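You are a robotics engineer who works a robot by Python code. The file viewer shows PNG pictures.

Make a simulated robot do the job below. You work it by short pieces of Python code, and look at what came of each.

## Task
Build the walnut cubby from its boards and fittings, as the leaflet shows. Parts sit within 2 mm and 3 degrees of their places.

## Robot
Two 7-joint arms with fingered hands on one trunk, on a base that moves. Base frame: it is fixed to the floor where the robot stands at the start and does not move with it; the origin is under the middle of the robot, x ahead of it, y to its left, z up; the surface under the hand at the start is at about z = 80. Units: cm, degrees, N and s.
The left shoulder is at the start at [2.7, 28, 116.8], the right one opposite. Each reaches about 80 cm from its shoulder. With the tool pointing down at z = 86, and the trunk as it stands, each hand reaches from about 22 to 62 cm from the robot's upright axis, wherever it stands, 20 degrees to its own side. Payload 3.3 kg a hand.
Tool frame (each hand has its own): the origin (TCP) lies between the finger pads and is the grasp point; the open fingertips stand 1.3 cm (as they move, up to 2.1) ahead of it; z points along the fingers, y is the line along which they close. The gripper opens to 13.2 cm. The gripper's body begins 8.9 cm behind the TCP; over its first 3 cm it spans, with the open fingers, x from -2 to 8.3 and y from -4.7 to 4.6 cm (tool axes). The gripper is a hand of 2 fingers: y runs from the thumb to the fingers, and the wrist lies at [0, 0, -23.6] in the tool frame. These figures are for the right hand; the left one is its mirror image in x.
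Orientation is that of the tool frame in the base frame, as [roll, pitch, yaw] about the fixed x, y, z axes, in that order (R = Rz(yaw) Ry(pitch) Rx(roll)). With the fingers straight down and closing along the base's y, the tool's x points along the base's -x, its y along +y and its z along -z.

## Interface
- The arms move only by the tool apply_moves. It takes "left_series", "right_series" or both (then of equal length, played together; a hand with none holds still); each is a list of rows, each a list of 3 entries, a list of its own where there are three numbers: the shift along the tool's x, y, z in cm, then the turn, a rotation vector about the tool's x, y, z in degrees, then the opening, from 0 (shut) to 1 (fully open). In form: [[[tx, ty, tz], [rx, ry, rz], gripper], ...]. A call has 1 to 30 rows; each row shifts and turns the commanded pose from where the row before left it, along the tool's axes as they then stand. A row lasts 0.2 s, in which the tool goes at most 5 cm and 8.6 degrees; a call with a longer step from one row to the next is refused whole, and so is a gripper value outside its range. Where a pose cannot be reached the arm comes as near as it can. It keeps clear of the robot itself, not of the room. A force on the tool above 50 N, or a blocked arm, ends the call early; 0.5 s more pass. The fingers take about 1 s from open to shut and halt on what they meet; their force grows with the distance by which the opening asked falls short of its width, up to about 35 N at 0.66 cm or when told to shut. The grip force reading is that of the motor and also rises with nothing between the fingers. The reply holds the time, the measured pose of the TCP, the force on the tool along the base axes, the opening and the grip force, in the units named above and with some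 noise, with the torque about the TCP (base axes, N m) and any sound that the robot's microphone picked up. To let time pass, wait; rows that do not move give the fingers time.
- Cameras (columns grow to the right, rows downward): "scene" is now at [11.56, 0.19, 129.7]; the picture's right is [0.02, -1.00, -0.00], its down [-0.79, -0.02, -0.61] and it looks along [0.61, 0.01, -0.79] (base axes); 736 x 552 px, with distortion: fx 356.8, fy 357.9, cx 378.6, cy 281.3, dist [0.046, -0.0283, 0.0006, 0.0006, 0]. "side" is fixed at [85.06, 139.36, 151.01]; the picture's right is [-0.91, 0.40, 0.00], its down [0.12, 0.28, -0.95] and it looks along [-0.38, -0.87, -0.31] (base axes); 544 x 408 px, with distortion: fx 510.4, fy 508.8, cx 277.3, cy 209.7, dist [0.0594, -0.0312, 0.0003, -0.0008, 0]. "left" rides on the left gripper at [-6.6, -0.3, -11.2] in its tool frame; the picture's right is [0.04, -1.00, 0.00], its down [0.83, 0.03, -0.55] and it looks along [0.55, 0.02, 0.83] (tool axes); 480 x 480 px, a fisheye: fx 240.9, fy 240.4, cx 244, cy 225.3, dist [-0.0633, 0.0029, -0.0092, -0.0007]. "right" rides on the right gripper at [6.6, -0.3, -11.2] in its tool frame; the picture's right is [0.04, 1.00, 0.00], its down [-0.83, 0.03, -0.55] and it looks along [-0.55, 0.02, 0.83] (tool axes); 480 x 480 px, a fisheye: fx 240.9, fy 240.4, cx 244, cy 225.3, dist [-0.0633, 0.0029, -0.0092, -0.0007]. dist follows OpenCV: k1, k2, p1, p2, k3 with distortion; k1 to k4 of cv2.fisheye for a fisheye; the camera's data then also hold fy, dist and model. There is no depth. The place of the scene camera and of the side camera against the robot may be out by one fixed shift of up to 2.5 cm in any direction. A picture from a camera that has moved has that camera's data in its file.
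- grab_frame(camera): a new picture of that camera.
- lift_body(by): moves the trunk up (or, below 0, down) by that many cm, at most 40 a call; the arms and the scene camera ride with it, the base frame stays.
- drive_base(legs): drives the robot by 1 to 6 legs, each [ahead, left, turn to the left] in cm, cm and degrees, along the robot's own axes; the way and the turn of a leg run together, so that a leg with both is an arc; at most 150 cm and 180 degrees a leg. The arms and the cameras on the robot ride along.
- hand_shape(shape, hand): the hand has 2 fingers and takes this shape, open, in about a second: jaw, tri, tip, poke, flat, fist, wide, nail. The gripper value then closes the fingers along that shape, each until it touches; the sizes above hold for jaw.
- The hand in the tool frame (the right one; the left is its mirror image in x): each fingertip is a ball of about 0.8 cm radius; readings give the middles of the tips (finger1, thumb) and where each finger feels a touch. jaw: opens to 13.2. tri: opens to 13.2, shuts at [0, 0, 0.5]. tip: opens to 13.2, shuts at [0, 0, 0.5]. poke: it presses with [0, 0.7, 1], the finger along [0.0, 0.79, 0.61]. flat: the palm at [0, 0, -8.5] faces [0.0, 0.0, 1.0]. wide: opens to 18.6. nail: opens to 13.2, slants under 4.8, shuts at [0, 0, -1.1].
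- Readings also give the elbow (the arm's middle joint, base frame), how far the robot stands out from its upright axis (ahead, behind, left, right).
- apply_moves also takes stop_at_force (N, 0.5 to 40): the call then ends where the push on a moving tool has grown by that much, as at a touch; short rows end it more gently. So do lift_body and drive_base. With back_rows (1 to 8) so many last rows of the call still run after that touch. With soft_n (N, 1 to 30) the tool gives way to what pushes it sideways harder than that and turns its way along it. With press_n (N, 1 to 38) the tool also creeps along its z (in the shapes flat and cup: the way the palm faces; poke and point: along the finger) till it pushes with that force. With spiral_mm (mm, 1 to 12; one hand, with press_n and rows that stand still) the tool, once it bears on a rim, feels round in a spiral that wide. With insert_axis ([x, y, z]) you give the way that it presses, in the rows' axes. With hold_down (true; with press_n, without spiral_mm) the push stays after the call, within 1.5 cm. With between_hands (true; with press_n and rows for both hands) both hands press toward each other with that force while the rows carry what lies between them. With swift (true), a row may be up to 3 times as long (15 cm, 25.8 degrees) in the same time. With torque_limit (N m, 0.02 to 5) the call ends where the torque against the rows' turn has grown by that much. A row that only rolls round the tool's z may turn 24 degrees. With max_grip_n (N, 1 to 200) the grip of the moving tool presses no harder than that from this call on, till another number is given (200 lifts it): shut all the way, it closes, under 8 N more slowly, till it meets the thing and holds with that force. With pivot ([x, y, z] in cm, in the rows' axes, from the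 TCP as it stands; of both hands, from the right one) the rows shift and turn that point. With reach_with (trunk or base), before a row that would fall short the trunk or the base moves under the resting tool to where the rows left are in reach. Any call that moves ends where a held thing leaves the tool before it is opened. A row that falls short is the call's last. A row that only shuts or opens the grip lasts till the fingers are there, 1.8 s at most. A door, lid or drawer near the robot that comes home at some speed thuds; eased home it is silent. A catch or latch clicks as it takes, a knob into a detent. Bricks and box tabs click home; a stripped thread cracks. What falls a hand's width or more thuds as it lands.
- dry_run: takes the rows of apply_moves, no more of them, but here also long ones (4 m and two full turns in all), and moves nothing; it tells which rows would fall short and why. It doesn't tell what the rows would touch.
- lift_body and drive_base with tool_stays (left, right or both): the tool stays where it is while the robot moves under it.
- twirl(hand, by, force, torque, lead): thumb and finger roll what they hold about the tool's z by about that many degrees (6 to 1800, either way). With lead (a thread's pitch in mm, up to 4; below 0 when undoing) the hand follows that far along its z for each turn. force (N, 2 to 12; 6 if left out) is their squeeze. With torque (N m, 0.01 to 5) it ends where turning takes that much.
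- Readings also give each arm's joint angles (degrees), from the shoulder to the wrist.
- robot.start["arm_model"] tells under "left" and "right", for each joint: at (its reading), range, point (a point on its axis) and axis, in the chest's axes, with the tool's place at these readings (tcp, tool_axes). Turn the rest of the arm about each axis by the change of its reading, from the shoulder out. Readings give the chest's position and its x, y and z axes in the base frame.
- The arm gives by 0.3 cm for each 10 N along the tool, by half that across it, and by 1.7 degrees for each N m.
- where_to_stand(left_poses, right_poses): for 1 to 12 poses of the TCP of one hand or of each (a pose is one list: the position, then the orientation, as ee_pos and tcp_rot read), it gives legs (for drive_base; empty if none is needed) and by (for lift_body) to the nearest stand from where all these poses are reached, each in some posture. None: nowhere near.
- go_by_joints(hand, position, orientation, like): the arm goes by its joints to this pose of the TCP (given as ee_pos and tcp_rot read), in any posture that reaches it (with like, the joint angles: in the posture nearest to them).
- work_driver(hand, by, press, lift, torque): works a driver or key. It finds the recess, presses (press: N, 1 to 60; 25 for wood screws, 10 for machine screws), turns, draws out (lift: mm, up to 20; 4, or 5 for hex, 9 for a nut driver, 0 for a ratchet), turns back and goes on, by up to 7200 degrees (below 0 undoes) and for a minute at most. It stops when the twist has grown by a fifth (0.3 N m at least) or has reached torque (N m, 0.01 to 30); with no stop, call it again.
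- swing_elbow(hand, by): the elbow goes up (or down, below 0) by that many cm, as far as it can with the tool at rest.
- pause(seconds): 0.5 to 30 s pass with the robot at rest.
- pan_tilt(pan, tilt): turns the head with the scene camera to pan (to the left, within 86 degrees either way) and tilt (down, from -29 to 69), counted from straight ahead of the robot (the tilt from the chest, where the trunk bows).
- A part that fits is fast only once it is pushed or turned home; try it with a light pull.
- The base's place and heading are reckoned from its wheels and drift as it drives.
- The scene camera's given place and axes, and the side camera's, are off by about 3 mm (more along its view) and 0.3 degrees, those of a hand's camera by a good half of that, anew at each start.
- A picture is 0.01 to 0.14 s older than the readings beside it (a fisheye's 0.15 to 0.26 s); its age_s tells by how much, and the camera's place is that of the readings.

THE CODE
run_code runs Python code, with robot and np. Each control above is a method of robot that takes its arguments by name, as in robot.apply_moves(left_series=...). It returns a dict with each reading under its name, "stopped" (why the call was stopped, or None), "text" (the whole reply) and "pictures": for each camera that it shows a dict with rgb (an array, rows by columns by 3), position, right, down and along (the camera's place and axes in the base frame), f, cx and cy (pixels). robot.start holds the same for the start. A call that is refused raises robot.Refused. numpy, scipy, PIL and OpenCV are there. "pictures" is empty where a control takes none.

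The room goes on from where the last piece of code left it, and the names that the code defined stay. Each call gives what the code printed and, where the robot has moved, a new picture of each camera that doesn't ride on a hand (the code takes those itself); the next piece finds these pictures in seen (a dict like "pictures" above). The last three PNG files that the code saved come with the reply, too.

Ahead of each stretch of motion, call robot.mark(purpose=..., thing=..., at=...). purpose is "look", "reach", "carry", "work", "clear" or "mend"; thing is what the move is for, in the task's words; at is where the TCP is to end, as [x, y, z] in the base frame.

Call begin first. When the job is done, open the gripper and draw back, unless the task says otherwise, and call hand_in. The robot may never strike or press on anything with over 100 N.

Request:
begin()

```text
The code runs in /workdir/runs/start0.
clock: 0.0
left_ee_pos: [40.03, 19.37, 110.65]
left_tcp_rot: [180.0, 0.0, 179.9]
left_wrist_force: [-0.1, 1.2, 0.0]
left_ft_torque: [-0.02, 0.02, -0.02]
left_opening: 13.16
left_grip_force: 0.1
left_shape: jaw
left_fingertips: [[0.04, 7.4, 0.48], [-0.03, -7.47, 0.47]]
left_joint angles: [142.3, 13.0, -118.5, 83.7, -83.7, 49.6, -119.3]
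left_elbow: [22.13, 32.22, 138.52]
right_ee_pos: [36.75, -18.1, 113.14]
right_tcp_rot: [180.0, 0.0, 180.0]
right_wrist_force: [0.5, 0.4, 0.5]
right_ft_torque: [0.02, -0.01, -0.02]
right_opening: 13.17
right_grip_force: 0.1
right_shape: jaw
right_fingertips: [[-0.01, 7.39, 0.53], [-0.06, -7.46, 0.47]]
right_joint angles: [148.1, 13.4, -116.2, 89.4, -83.7, 53.8, 65.8]
right_elbow: [19.81, -32.36, 140.5]
trunk travel left (down, up): [-45.0, 31.1]
robot x, y, heading: [-0.03, -0.11, -0.1]
stands out: [49.2, 28.0, 39.3, 39.2]
chest position: [1.11, 0.1, 116.8]
chest axes: [[0.9993, 0.0, -0.0369], [0.0, 1.0, 0.0], [0.0369, 0.0, 0.9993]]
head pan, tilt: [1.2, 52.1]
at 0 s; pictures: scene, side
```

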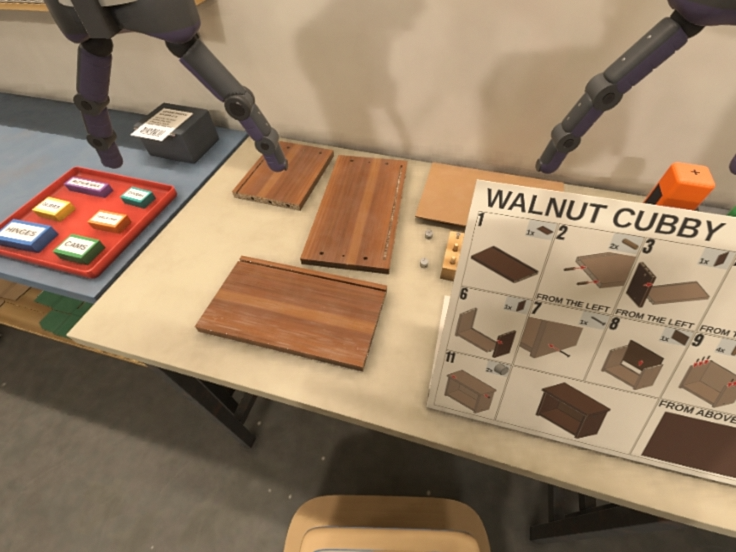

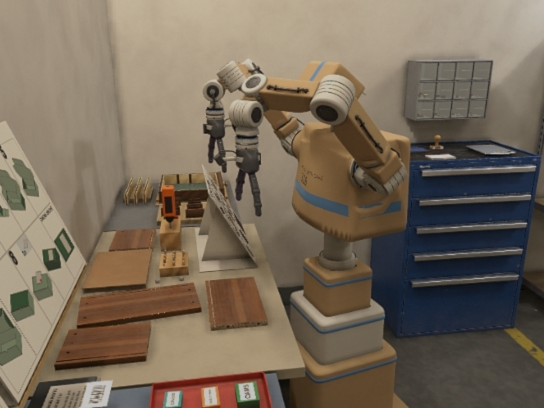

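```python
import cv2, json
from PIL import Image
print(robot.start.keys())
print(robot.start['arm_model'])
P={}
for c in ['scene','side','left','right']:
    r=robot.grab_frame(camera=c)
    print(r.keys())
    p=r['pictures'][c]; P[c]=p
    print({k:v for k,v in p.items() if k!='rgb'})
def save(a,name,s=1,box=None):
    if isinstance(a,dict): a=a['rgb']
    if box is not None: a=a[box[1]:box[3],box[0]:box[2]]
    im=Image.fromarray(np.ascontiguousarray(a))
    if s!=1: im=im.resize((int(im.width*s),int(im.height*s)),Image.LANCZOS)
    im.save(name)
save(P['left'],'l.png',2);save(P['right'],'r.png',2);save(P['scene'],'s.png',3,(400,150,736,500))
```

```text
dict_keys(['stopped', 'text', 'clock', 'left_ee_pos', 'left_tcp_rot', 'left_wrist_force', 'left_ft_torque', 'left_opening', 'left_grip_force', 'left_shape', 'left_fingertips', 'left_joint angles', 'left_elbow', 'right_ee_pos', 'right_tcp_rot', 'right_wrist_force', 'right_ft_torque', 'right_opening', 'right_grip_force', 'right_shape', 'right_fingertips', 'right_joint angles', 'right_elbow', 'trunk travel left (down, up)', 'robot x, y, heading', 'stands out', 'chest position', 'chest axes', 'head pan, tilt', 'pictures', 'arm_model'])
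{'left': {'at': [142.33, 13.04, -118.53, 83.72, -83.74, 49.59, -119.34], 'range': [[-66.0, 170.0], [-23.0, 147.0], [-147.0, 147.0], [2.0, 144.0], [-84.0, 84.0], [-115.0, 115.0], [-172.0, 172.0]], 'point': [[1.57, 21.41, 0.09], [1.57, 28.02, 0.09], [6.75, 29.99, 6.84], [20.24, 32.16, 22.23], [32.87, 16.71, 23.5], [37.75, 19.34, 19.1], [37.97, 19.34, 13.6]], 'axis': [[0.0, -1.0, 0.0], [-0.7938, 0.0, 0.6082], [-0.5925, -0.2256, -0.7733], [0.6319, 0.4653, -0.6199], [-0.5343, -0.3178, -0.7833], [-0.4892, 0.8719, -0.0201], [-0.0401, 0.0005, 0.9992]], 'slides': [False, False, False, False, False, False, False], 'tcp': [38.7, 19.33, -4.52], 'tool_axes': [[-0.9992, 0.0005, -0.0401], [0.0005, 1.0, -0.0005], [0.0401, -0.0005, -0.9992]]}, 'right': {'at': [148.1, 13.43, -116.16, 89.38, -83.73, 53.82, 65.8], 'range': [[-66.0, 170.0], [-23.0, 147.0], [-147.0, 147.0], [2.0, 144.0], [-84.0, 84.0], [-115.0, 115.0], [-172.0, 172.0]], 'point': [[1.57, -21.42, 0.08], [1.57, -28.02, 0.08], [6.04, -30.05, 7.31], [17.82, -32.32, 24.03], [28.96, -15.77, 25.48], [34.33, -18.11, 21.52], [34.55, -18.11, 16.02]], 'axis': [[0.0, -1.0, 0.0], [0.8509, 0.0, -0.5253], [0.5109, -0.2323, 0.8276], [-0.71, 0.4288, 0.5586], [0.5056, -0.2418, 0.8282], [0.4097, 0.9121, 0.0161], [0.0401, -0.0003, -0.9992]], 'slides': [False, False, False, False, False, False, False], 'tcp': [35.28, -18.12, -2.1], 'tool_axes': [[-0.9992, 0.0001, -0.0401], [0.0001, 1.0, -0.0003], [0.0401, -0.0003, -0.9992]]}}
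dict_keys(['stopped', 'text', 'taken', 'pictures'])
{'position': array([ 11.56,   0.19, 129.7 ]), 'right': array([ 2.110e-02, -9.998e-01, -1.000e-04]), 'down': array([-0.7907, -0.0166, -0.612 ]), 'along': array([ 0.6119,  0.013 , -0.7908]), 'f': 356.8, 'cx': 378.6, 'cy': 281.3, 'fy': 357.9, 'dist': array([ 0.046 , -0.0283,  0.0006,  0.0006,  0.    ]), 'model': 'radial', 'age_s': 0.032}
dict_keys(['stopped', 'text', 'taken', 'pictures'])
{'position': array([ 85.06, 139.36, 151.01]), 'right': array([-0.9149,  0.4037,  0.    ]), 'down': array([ 0.1244,  0.282 , -0.9513]), 'along': array([-0.384 , -0.8704, -0.3082]), 'f': 510.4, 'cx': 277.3, 'cy': 209.7, 'fy': 508.8, 'dist': array([ 0.0594, -0.0312,  0.0003, -0.0008,  0.    ]), 'model': 'radial', 'age_s': 0.087}
dict_keys(['stopped', 'text', 'taken', 'pictures'])
{'position': array([ 46.66,  19.13, 121.89]), 'right': array([-4.140e-02, -9.991e-01, -1.000e-04]), 'down': array([-0.8316,  0.0344,  0.5543]), 'along': array([-0.5538,  0.023 , -0.8323]), 'f': 240.9, 'cx': 244.0, 'cy': 225.3, 'fy': 240.4, 'dist': array([-0.0633,  0.0029, -0.0092, -0.0007]), 'model': 'fisheye', 'age_s': 0.196}
dict_keys(['stopped', 'text', 'taken', 'pictures'])
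{'position': array([ 30.18, -18.46, 124.39]), 'right': array([-4.160e-02,  9.992e-01, -5.000e-04]), 'down': array([0.8327, 0.0349, 0.5526]), 'along': array([ 0.5521,  0.0226, -0.8334]), 'f': 240.9, 'cx': 244.0, 'cy': 225.3, 'fy': 240.4, 'dist': array([-0.0633,  0.0029, -0.0092, -0.0007]), 'model': 'fisheye', 'age_s': 0.184}
at 0 s; pictures: l.png, r.png, s.png
```

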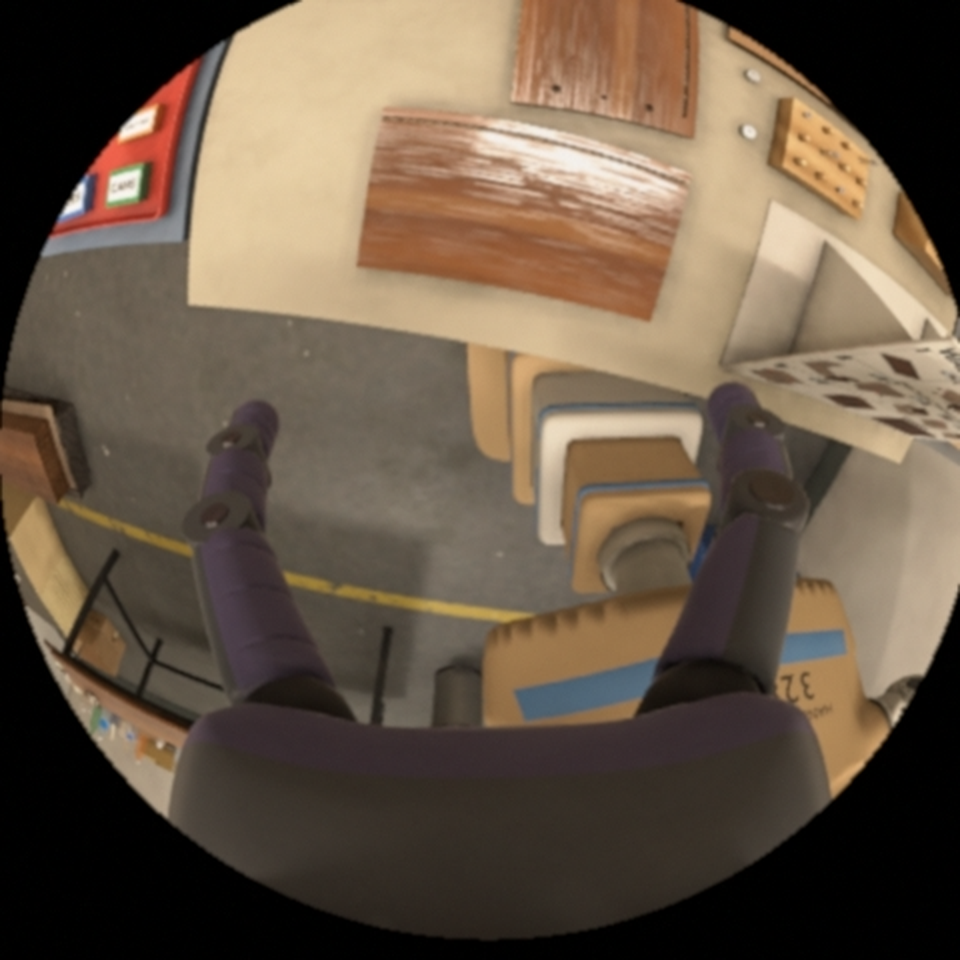

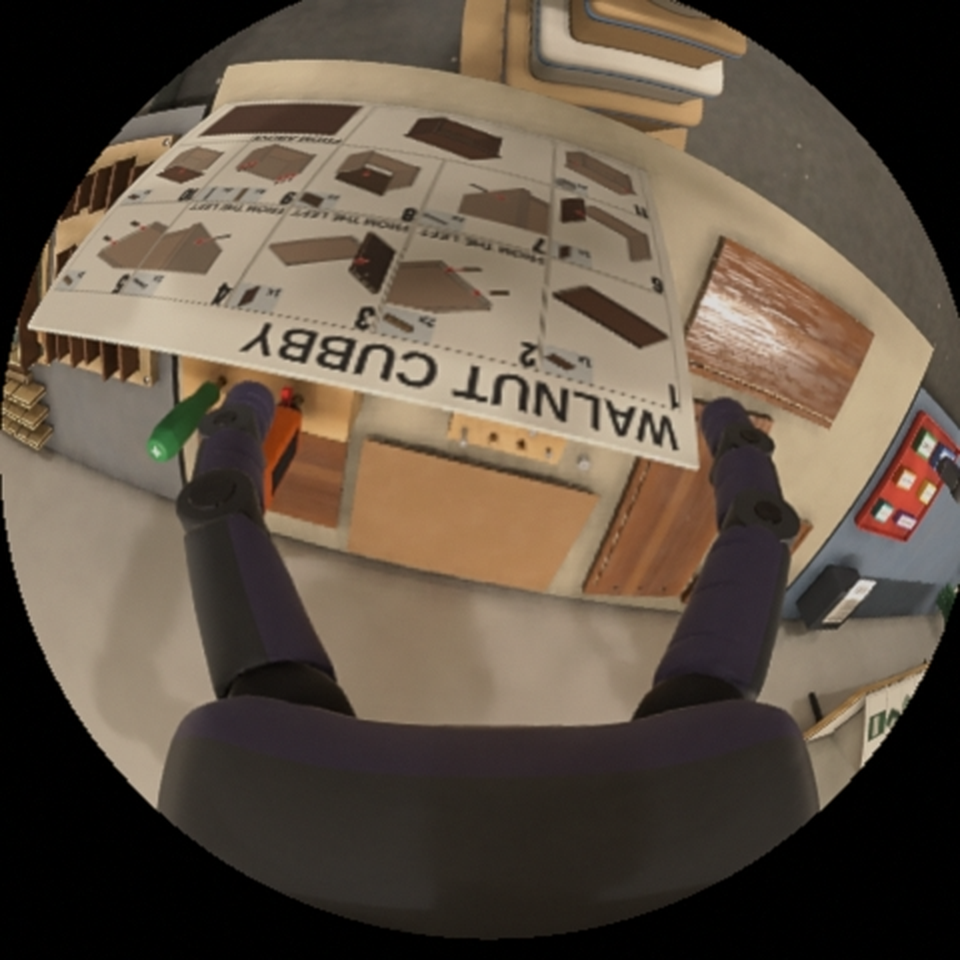

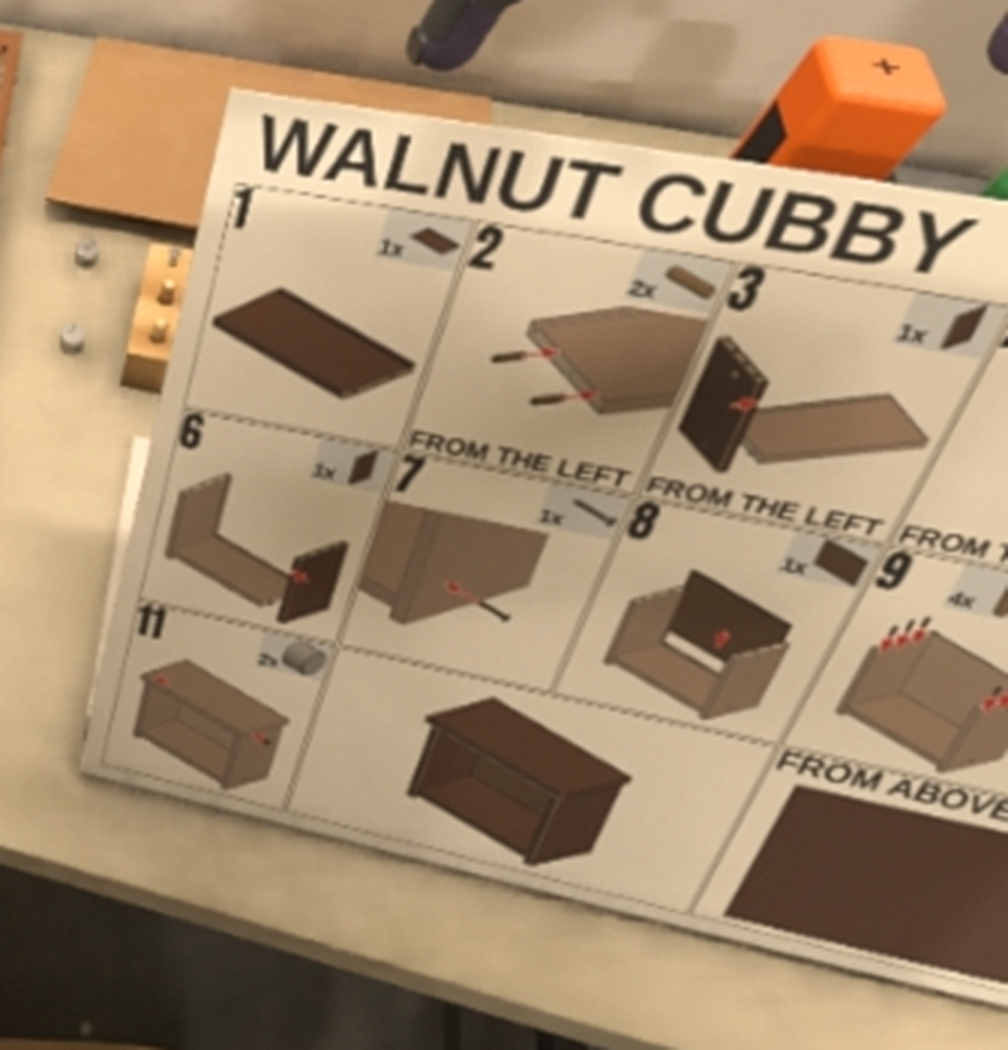

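```python
robot.mark(purpose="look",thing="leaflet",at=[36.75,-18.1,113.14])
r=robot.pan_tilt(pan=-40,tilt=48)
print(r['text'])
def grab(c,n=1):
    ps=[robot.grab_frame(camera=c)['pictures'][c] for i in range(n)]
    p=dict(ps[-1]); 
    if n>1: p['rgb']=np.mean([q['rgb'].astype(float) for q in ps],0).round().astype(np.uint8)
    return p
S1=grab('scene',6)
save(S1,'s.png',2)
```

```text
clock: 1.5
left_ee_pos: [40.05, 19.36, 110.64]
left_tcp_rot: [180.0, -0.1, 179.9]
left_wrist_force: [-0.2, 0.2, 0.1]
left_ft_torque: [0.01, -0.02, 0.0]
left_opening: 13.16
left_grip_force: 0.0
left_shape: jaw
left_fingertips: [[0.04, 7.4, 0.48], [-0.03, -7.47, 0.47]]
left_joint angles: [142.3, 12.9, -118.6, 83.6, -83.8, 49.7, -119.5]
left_elbow: [22.49, 32.03, 138.15]
right_ee_pos: [36.76, -18.1, 113.14]
right_tcp_rot: [180.0, -0.1, 180.0]
right_wrist_force: [-0.7, 0.0, 0.5]
right_ft_torque: [-0.01, -0.01, -0.02]
right_opening: 13.17
right_grip_force: 0.1
right_shape: jaw
right_fingertips: [[-0.01, 7.39, 0.53], [-0.06, -7.46, 0.47]]
right_joint angles: [148.1, 13.4, -116.2, 89.3, -83.8, 53.9, 65.7]
right_elbow: [19.81, -32.36, 140.5]
trunk travel left (down, up): [-45.0, 31.1]
robot x, y, heading: [-0.03, -0.11, -0.1]
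stands out: [49.2, 28.0, 39.3, 39.1]
chest position: [1.11, 0.1, 116.8]
chest axes: [[0.9993, 0.0, -0.0369], [0.0, 1.0, 0.0], [0.0369, 0.0, 0.9993]]
head pan, tilt: [-40.0, 47.9]
at 1 s; pictures: scene, side, s.png
```

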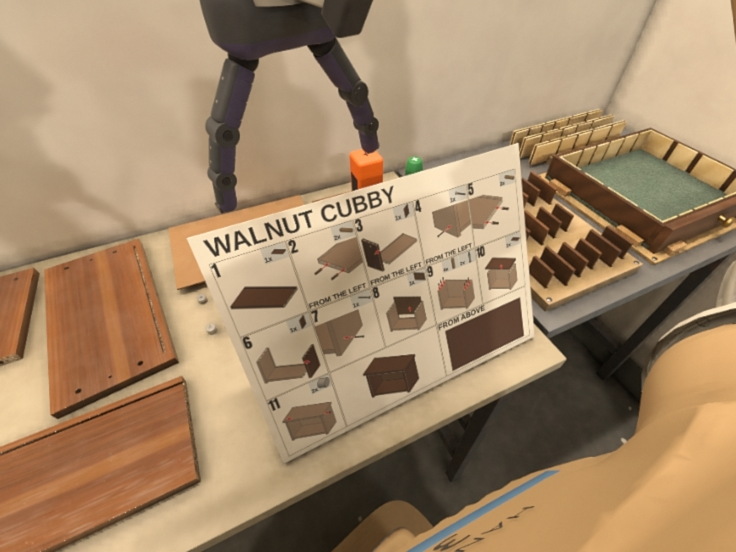

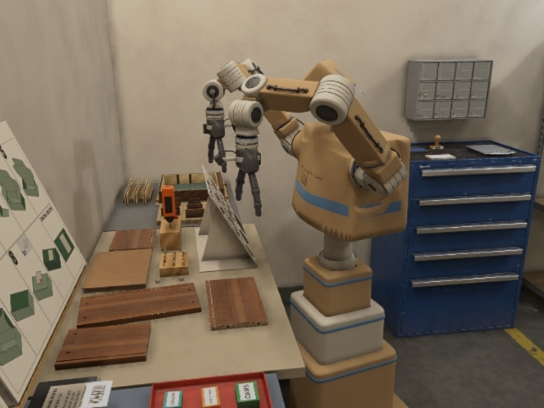

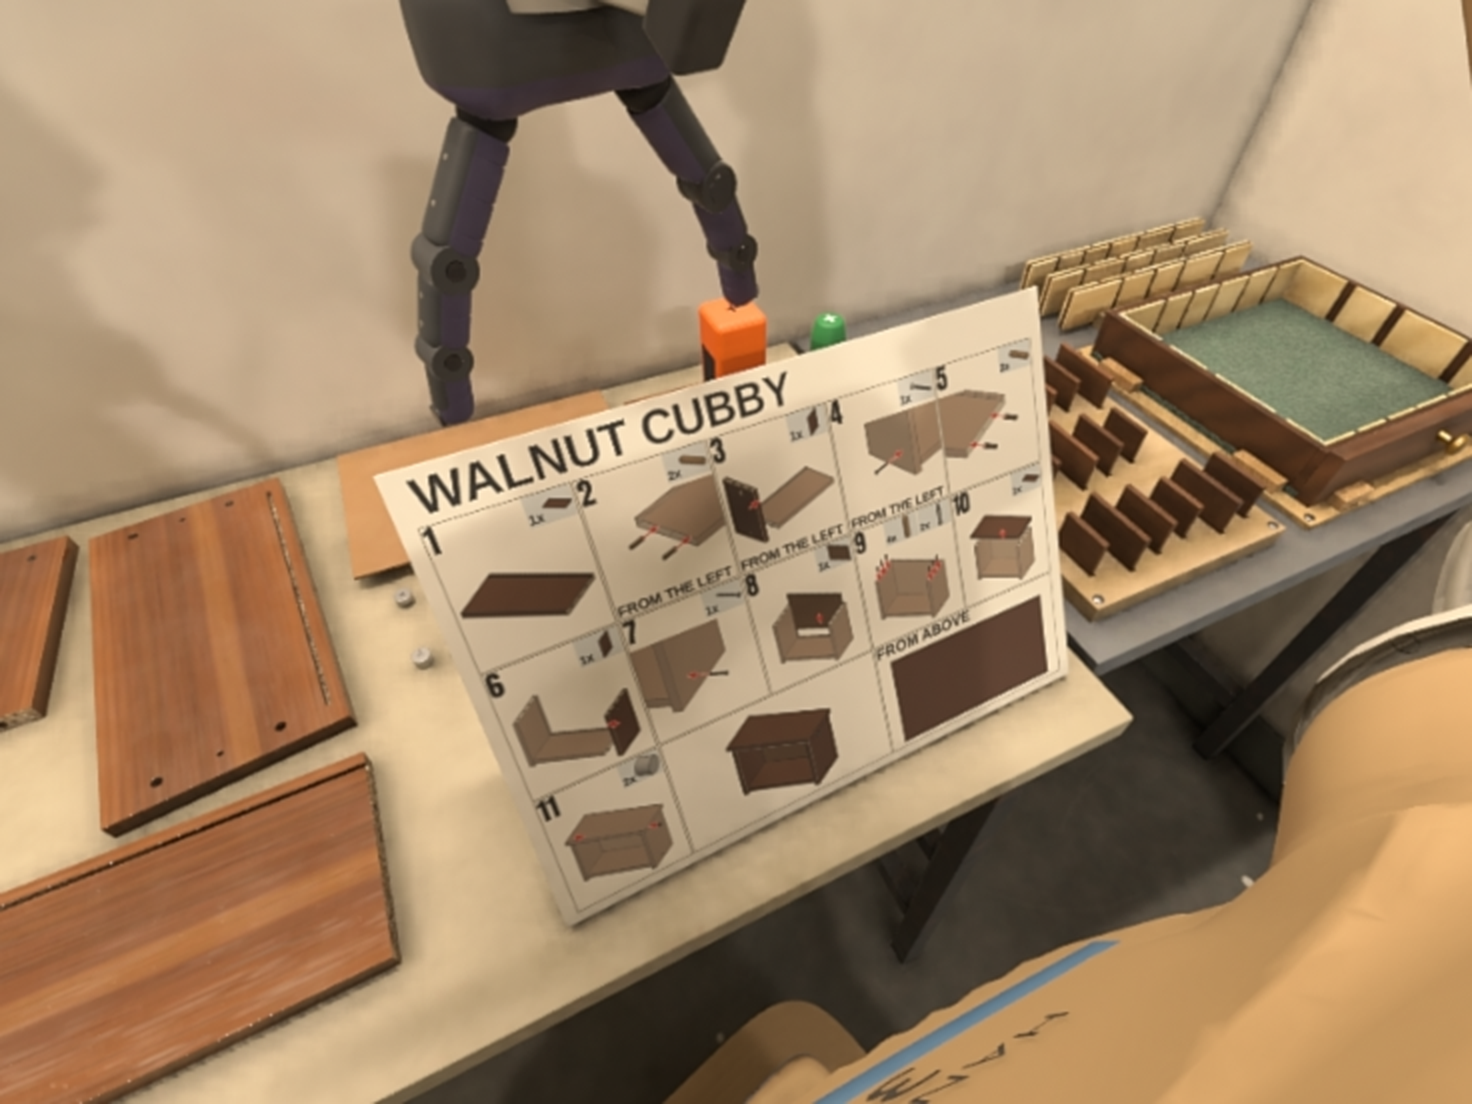

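```python
def camR(p): return np.array([p['right'],p['down'],p['along']])
def camK(p): return np.array([[p['f'],0,p['cx']],[0,p['fy'],p['cy']],[0,0,1.]])
def proj(p,X):
    X=np.asarray(X,float); sh=X.shape[:-1]
    c=(X.reshape(-1,3)-p['position'])@camR(p).T
    d=p['dist']
    if p['model']=='fisheye':
        rr=np.hypot(c[:,0],c[:,1])+1e-12; th=np.arctan2(rr,c[:,2])
        td=th*(1+d[0]*th**2+d[1]*th**4+d[2]*th**6+d[3]*th**8)
        x=c[:,0]/rr*td; y=c[:,1]/rr*td
    else:
        a=c[:,0]/c[:,2]; b=c[:,1]/c[:,2]; r2=a*a+b*b
        k=1+d[0]*r2+d[1]*r2**2+d[4]*r2**3
        x=a*k+2*d[2]*a*b+d[3]*(r2+2*a*a); y=b*k+d[2]*(r2+2*b*b)+2*d[3]*a*b
    return np.stack([x*p['f']+p['cx'],y*p['fy']+p['cy']],-1).reshape(sh+(2,))
def ray(p,uv):
    uv=np.asarray(uv,float); sh=uv.shape[:-1]; u=uv.reshape(-1,1,2)
    if p['model']=='fisheye':
        x=(u[:,0,0]-p['cx'])/p['f']; y=(u[:,0,1]-p['cy'])/p['fy']; td=np.hypot(x,y)+1e-12; th=td.copy(); d=p['dist']
        for i in range(30):
            f=th*(1+d[0]*th**2+d[1]*th**4+d[2]*th**6+d[3]*th**8)-td
            th-=f/(1+3*d[0]*th**2+5*d[1]*th**4+7*d[2]*th**6+9*d[3]*th**8)
        c=np.stack([x/td*np.sin(th),y/td*np.sin(th),np.cos(th)],-1)
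    else:
        n=cv2.undistortPoints(u,camK(p),p['dist']).reshape(-1,2)
        c=np.c_[n,np.ones(len(n))]
    w=c@camR(p); w/=np.linalg.norm(w,axis=1)[:,None]
    return w.reshape(sh+(3,))
def hit(p,uv,z=80,n=None,o=None):
    d=ray(p,uv)
    if n is None: n=np.array([0,0,1.]); o=np.array([0,0,z])
    t=((np.asarray(o)-p['position'])@n)/(d@n)
    return p['position']+d*np.asarray(t)[...,None]
def tri(obs):
    A=np.zeros((3,3));b=np.zeros(3)
    for p,uv in obs:
        d=ray(p,uv);M=np.eye(3)-np.outer(d,d);A+=M;b+=M@p['position']
    X=np.linalg.solve(A,b)
    return X,[np.round(proj(p,X)-uv,1) for p,uv in obs]
def warp(p,o,ex,ey,W,H,s):
    u,v=np.meshgrid(np.arange(int(W*s))/s,np.arange(int(H*s))/s)
    X=np.asarray(o)+u[...,None]*np.asarray(ex)+v[...,None]*np.asarray(ey)
    m=proj(p,X).astype(np.float32)
    return cv2.remap(p['rgb'],m[...,0],m[...,1],cv2.INTER_CUBIC)
S0=P['scene']
np.set_printoptions(precision=2,suppress=True,linewidth=160)
cs=np.array([[374,475],[1035,287],[1069,676],[572,925]])/2-0.25
bl=hit(S1,cs[3],80.3);br=hit(S1,cs[2],80.3);print(bl,br)
ex=(br-bl)/np.linalg.norm(br-bl)
tl=hit(S1,cs[0],n=ex,o=bl);print(tl, hit(S1,cs[1],n=ex,o=br))
ey=(bl-tl);H=np.linalg.norm(ey);ey/=H;W=np.linalg.norm(br-bl);print(W,H)
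LF=(tl,ex,ey,W,H)
S1=grab('scene',16)
a=warp(S1,tl,ex,ey,W,H,36); save(a,'a.png')
b=warp(S0,tl,ex,ey,W,H,36); save(b,'b.png')
R0=grab('right',10); c=warp(R0,tl,ex,ey,W,H,36); save(c,'c.png')
L0=grab('left',10); D0=grab('side',10)
```

```text
[28.01 -5.92 80.3 ] [ 18.38 -46.77  80.3 ]
[ 40.21  -8.8  108.54] [ 33.34 -50.29 106.62]
41.96421199197887 30.89668746742128
at 1 s; pictures: a.png, b.png, c.png
```

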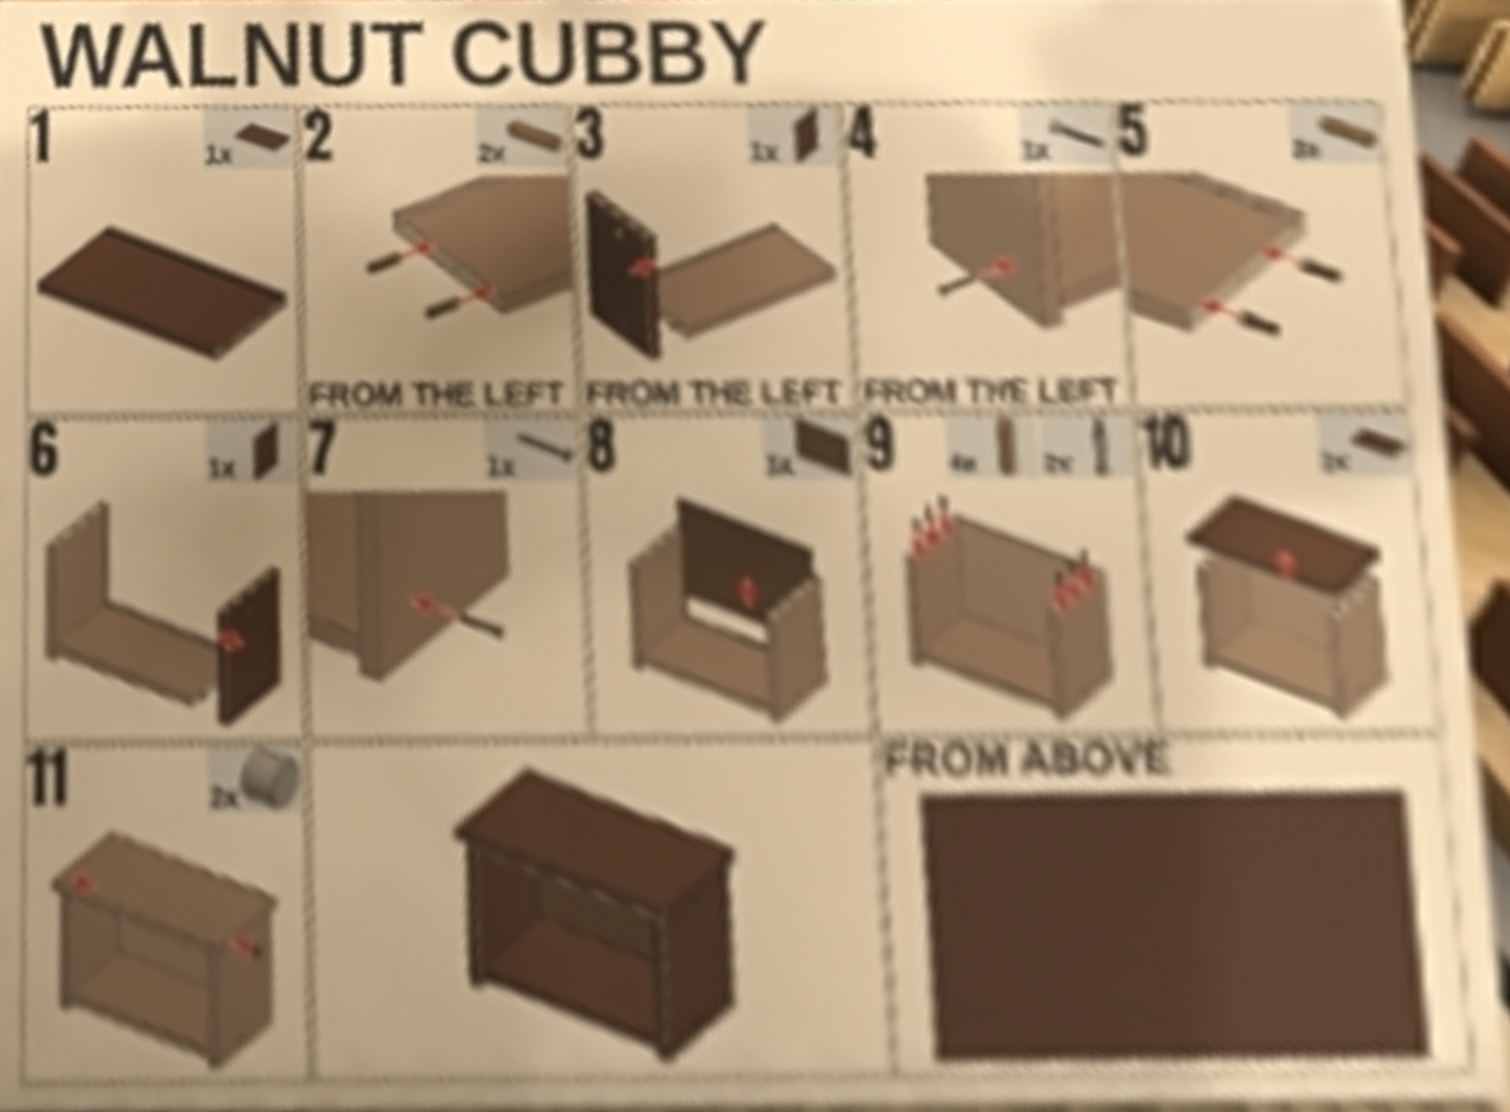

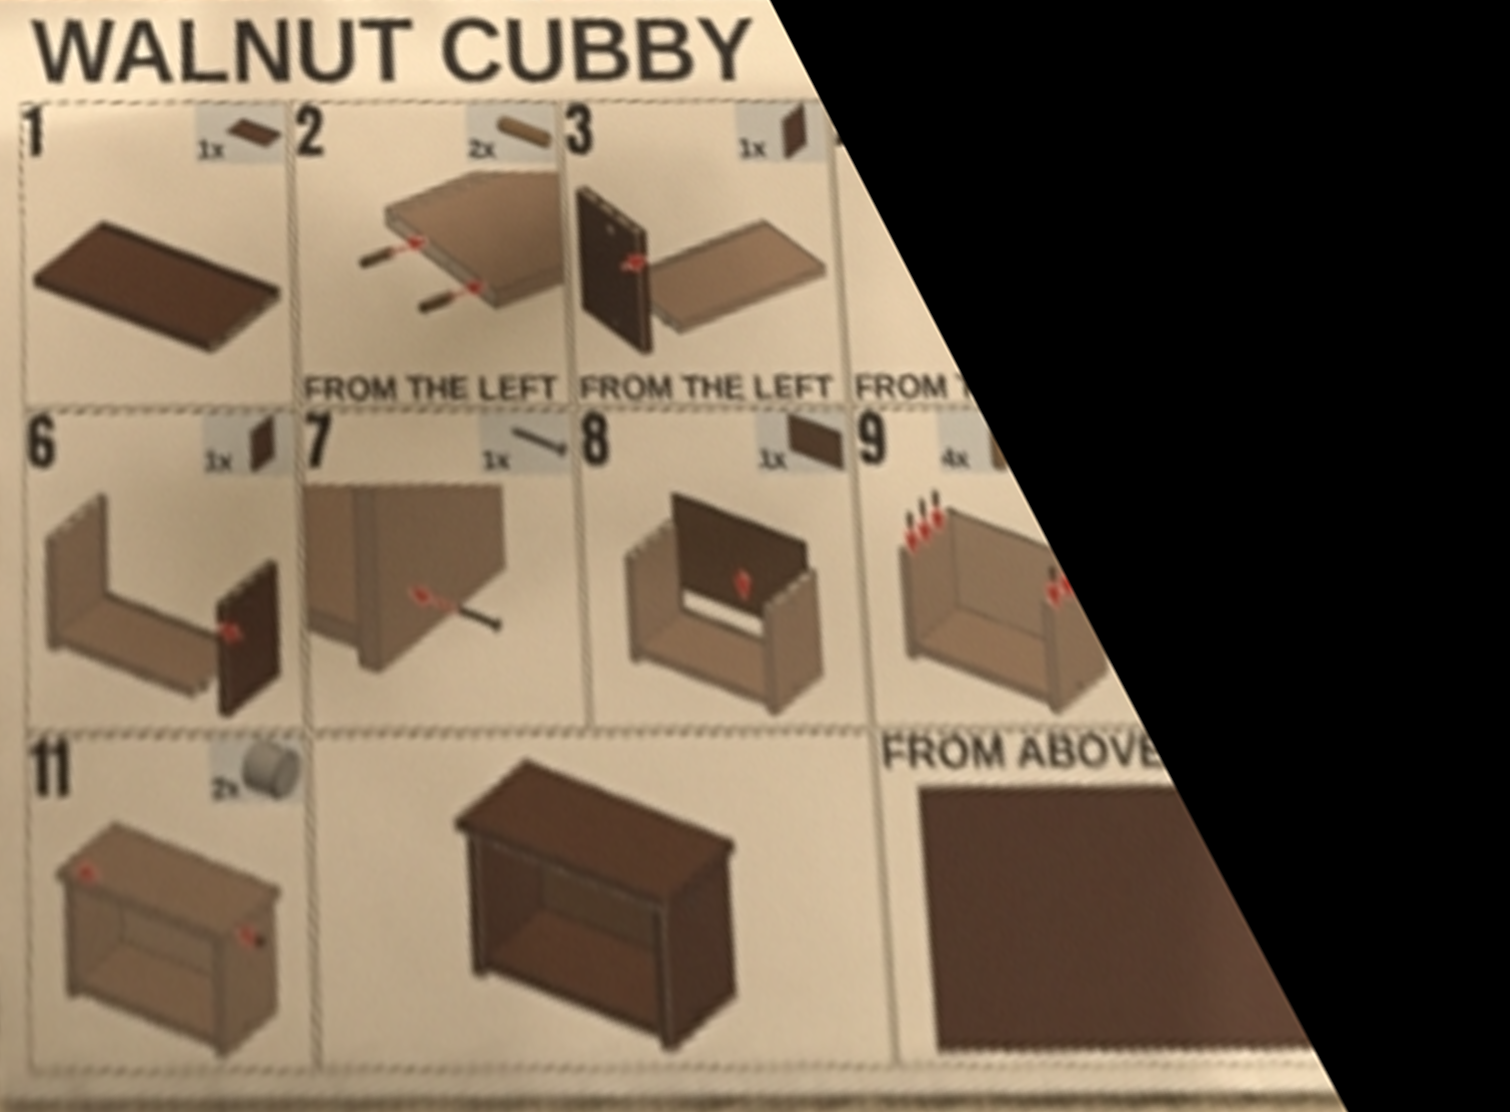

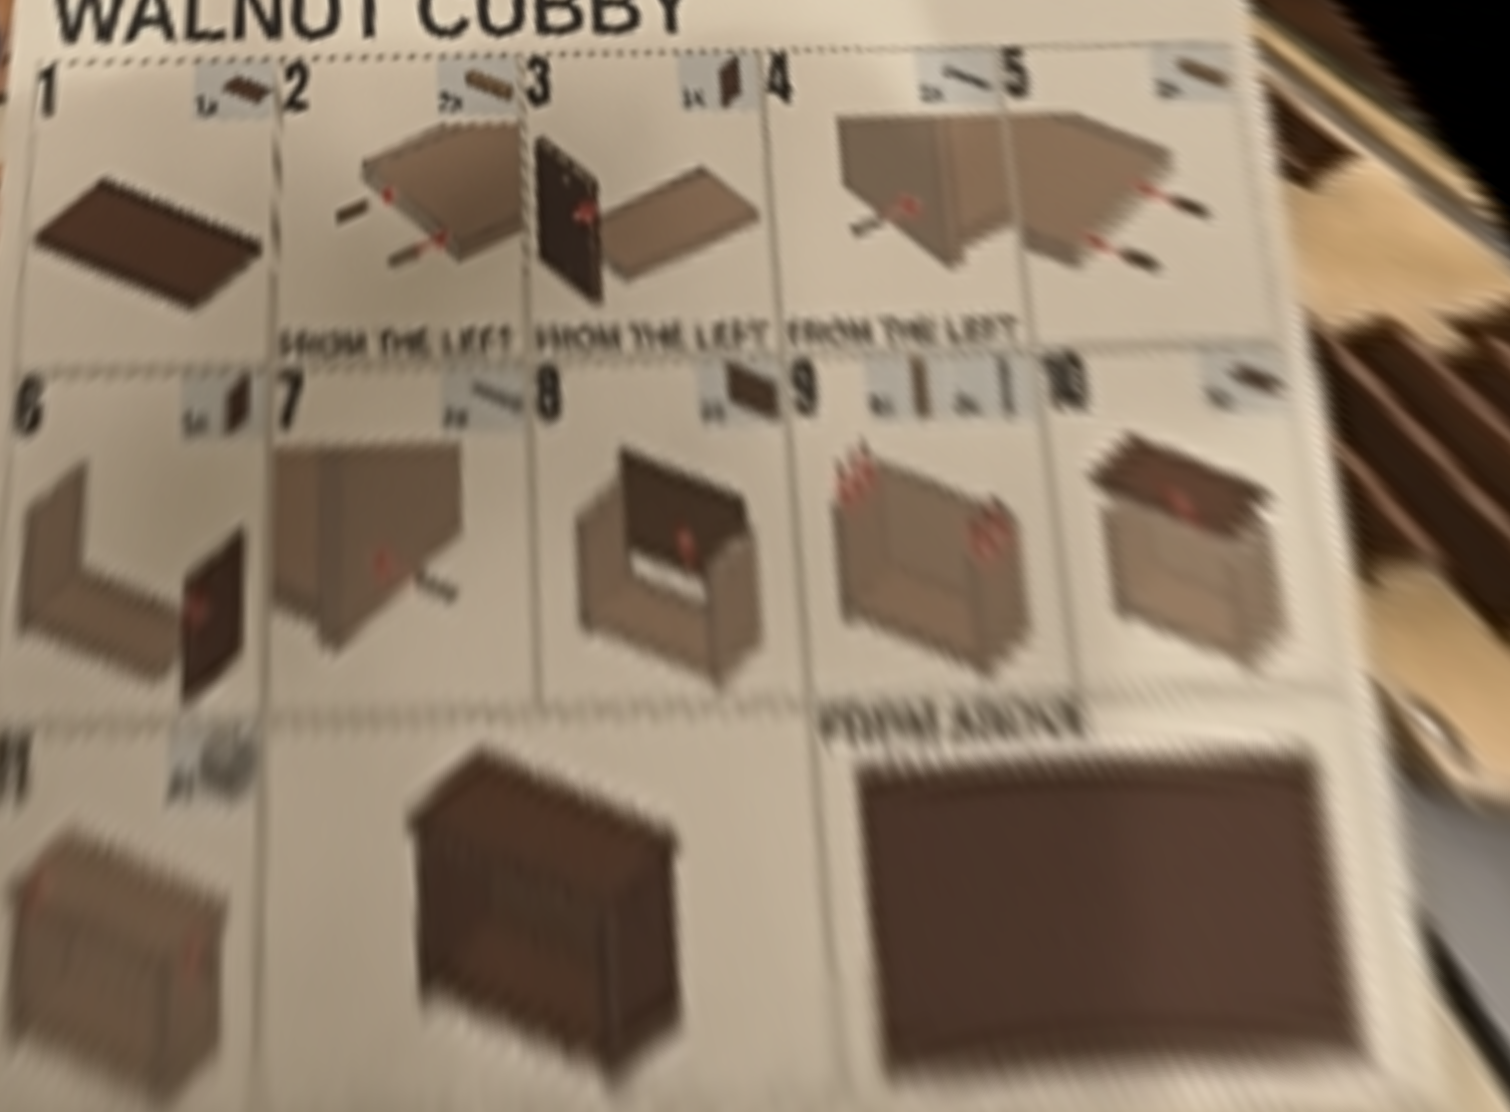

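```python
def top(p,x0=15,x1=95,y0=-65,y1=65,z=80,s=11,grid=10):
    a=warp(p,[x1,y1,z],[0,-1,0],[-1,0,0],y1-y0,x1-x0,s).copy()
    if grid:
        for x in np.arange(np.ceil(x0/grid)*grid,x1,grid):
            v=int((x1-x)*s); cv2.line(a,(0,v),(12,v),(0,255,255),1); cv2.putText(a,'%g'%x,(14,v+4),0,0.45,(0,255,255),1)
        for y in np.arange(np.ceil(y0/grid)*grid,y1,grid):
            u=int((y1-y)*s); cv2.line(a,(u,0),(u,12),(0,255,255),1); cv2.putText(a,'%g'%y,(u-8,26),0,0.45,(0,255,255),1)
        for x in np.arange(np.ceil(x0/grid)*grid,x1,grid):
            for y in np.arange(np.ceil(y0/grid)*grid,y1,grid):
                cv2.circle(a,(int((y1-y)*s),int((x1-x)*s)),1,(0,255,255),-1)
    return a
save(top(S0),'a.png');save(top(R0),'b.png');save(D0,'c.png',5,(30,160,310,408))
```

```text
at 1 s; pictures: a.png, b.png, c.png
```

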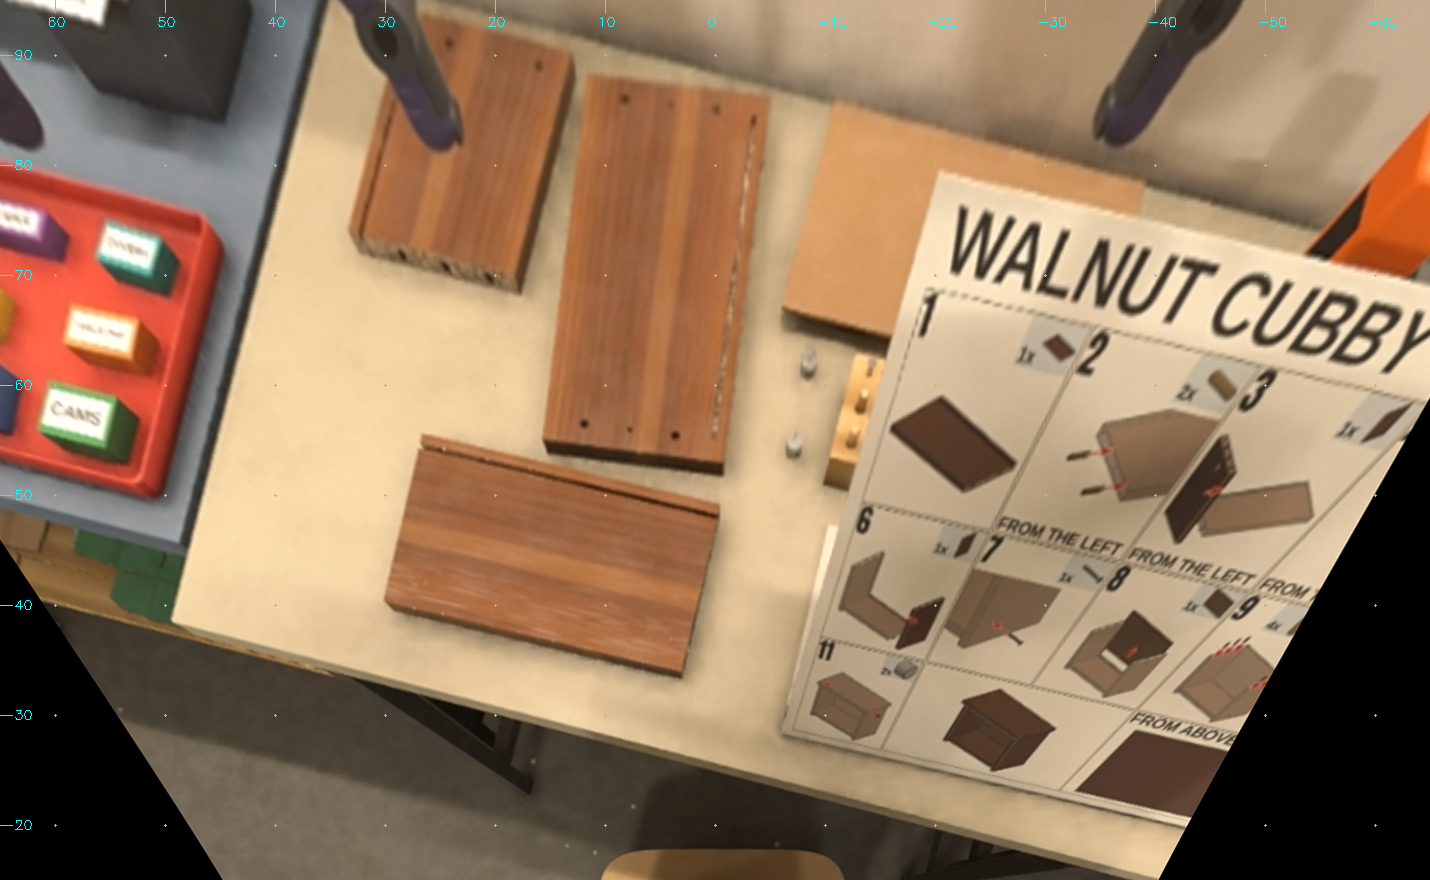

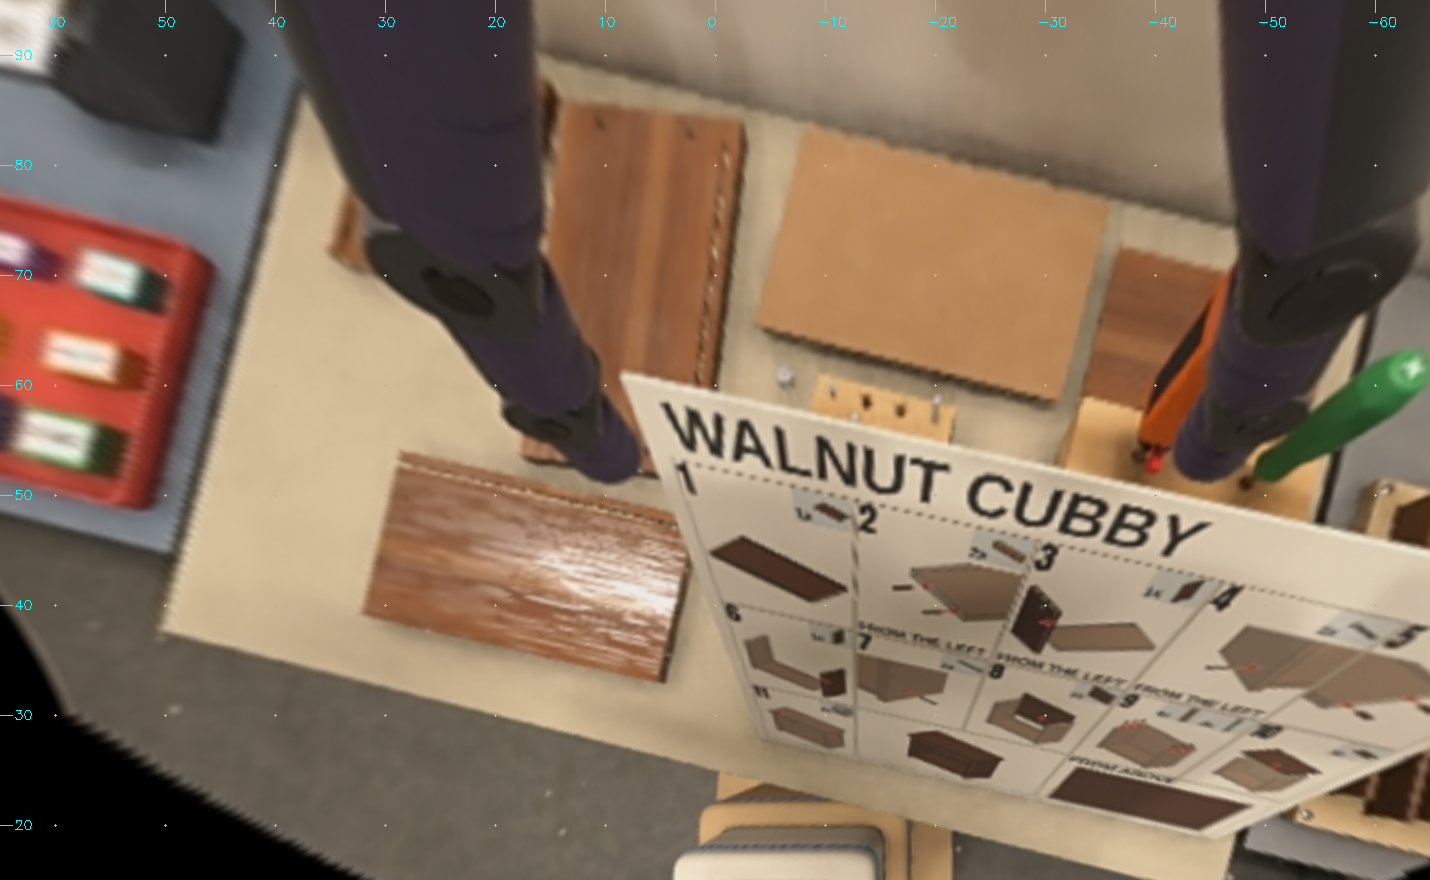

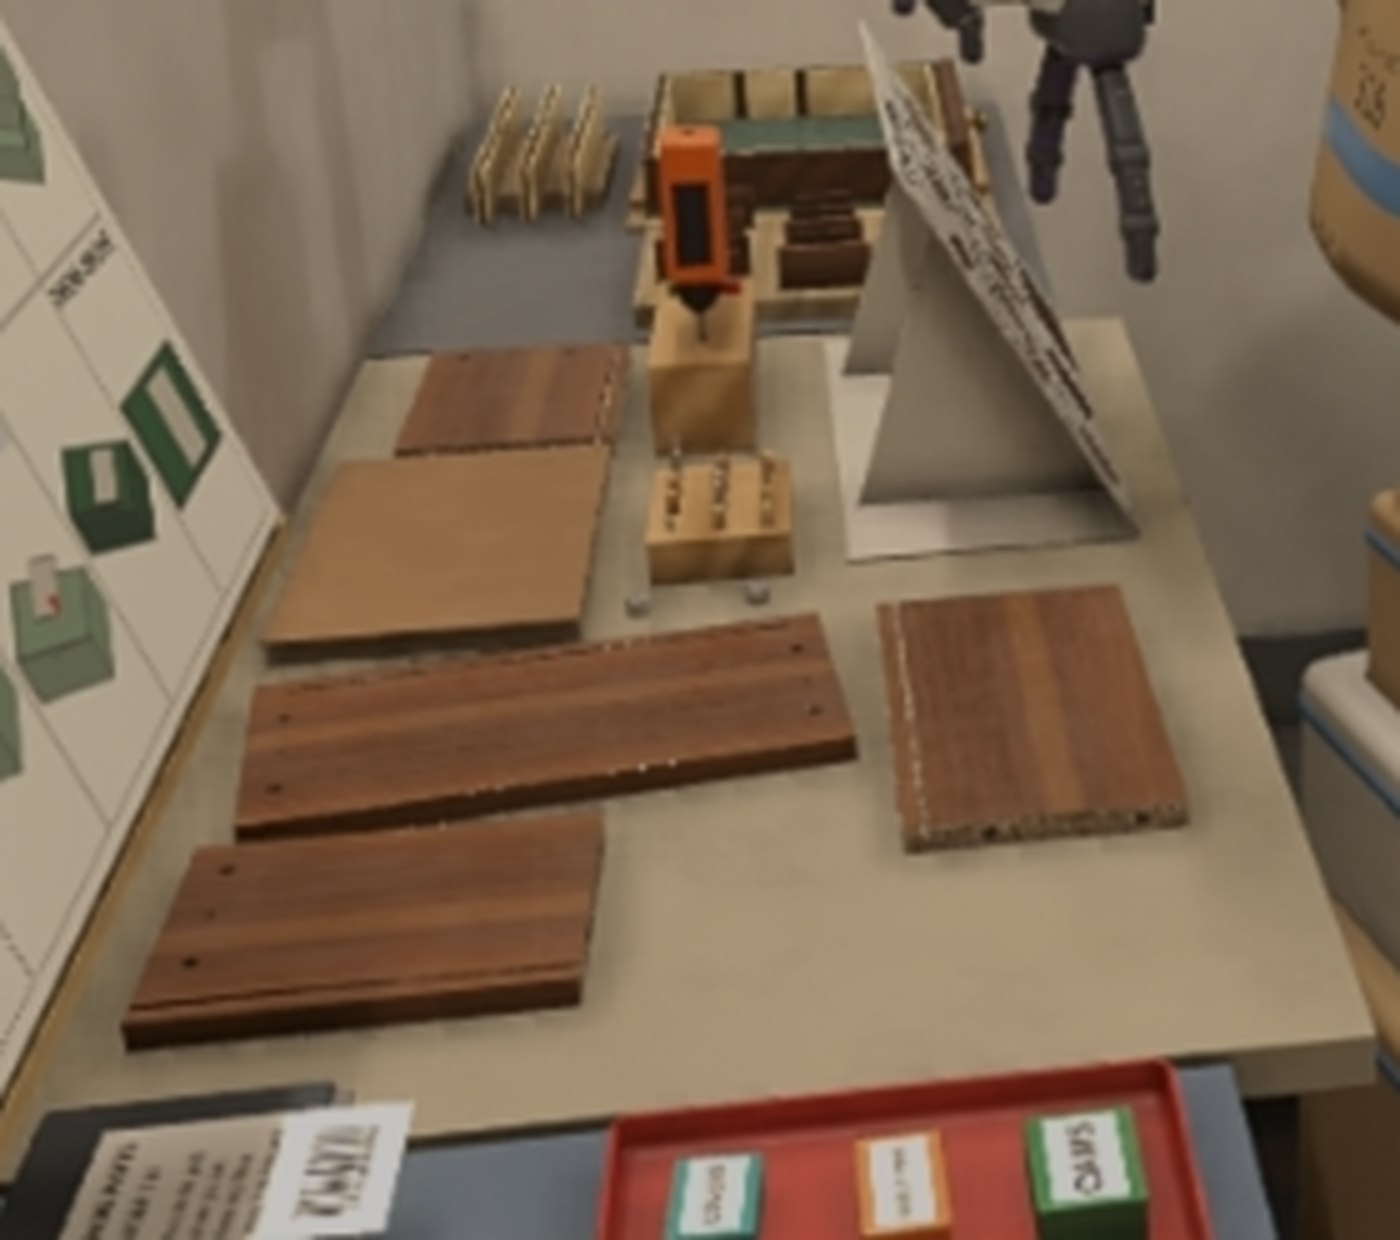

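```python
def view(p,target,fov=20,N=900,up=(1,0,0)):
    # virtual pinhole looking at target
    a=np.asarray(target,float)-p['position'];a/=np.linalg.norm(a)
    r=np.cross(a,up);r/=np.linalg.norm(r);d=np.cross(a,r)
    f=N/2/np.tan(np.radians(fov/2))
    u,v=np.meshgrid(np.arange(N)-N/2,np.arange(N)-N/2)
    X=p['position']+a+u[...,None]/f*r+v[...,None]/f*d
    m=proj(p,X).astype(np.float32)
    return dict(rgb=cv2.remap(p['rgb'],m[...,0],m[...,1],cv2.INTER_CUBIC),position=p['position'].copy(),right=r,down=d,along=a,f=f,fy=f,cx=N/2,cy=N/2,dist=np.zeros(5),model='radial')
save(top(L0),'a.png');save(view(L0,[52,-12,82],30),'b.png');save(view(R0,[55,-35,88],70),'c.png')
```

```text
at 1 s; pictures: a.png, b.png, c.png
```

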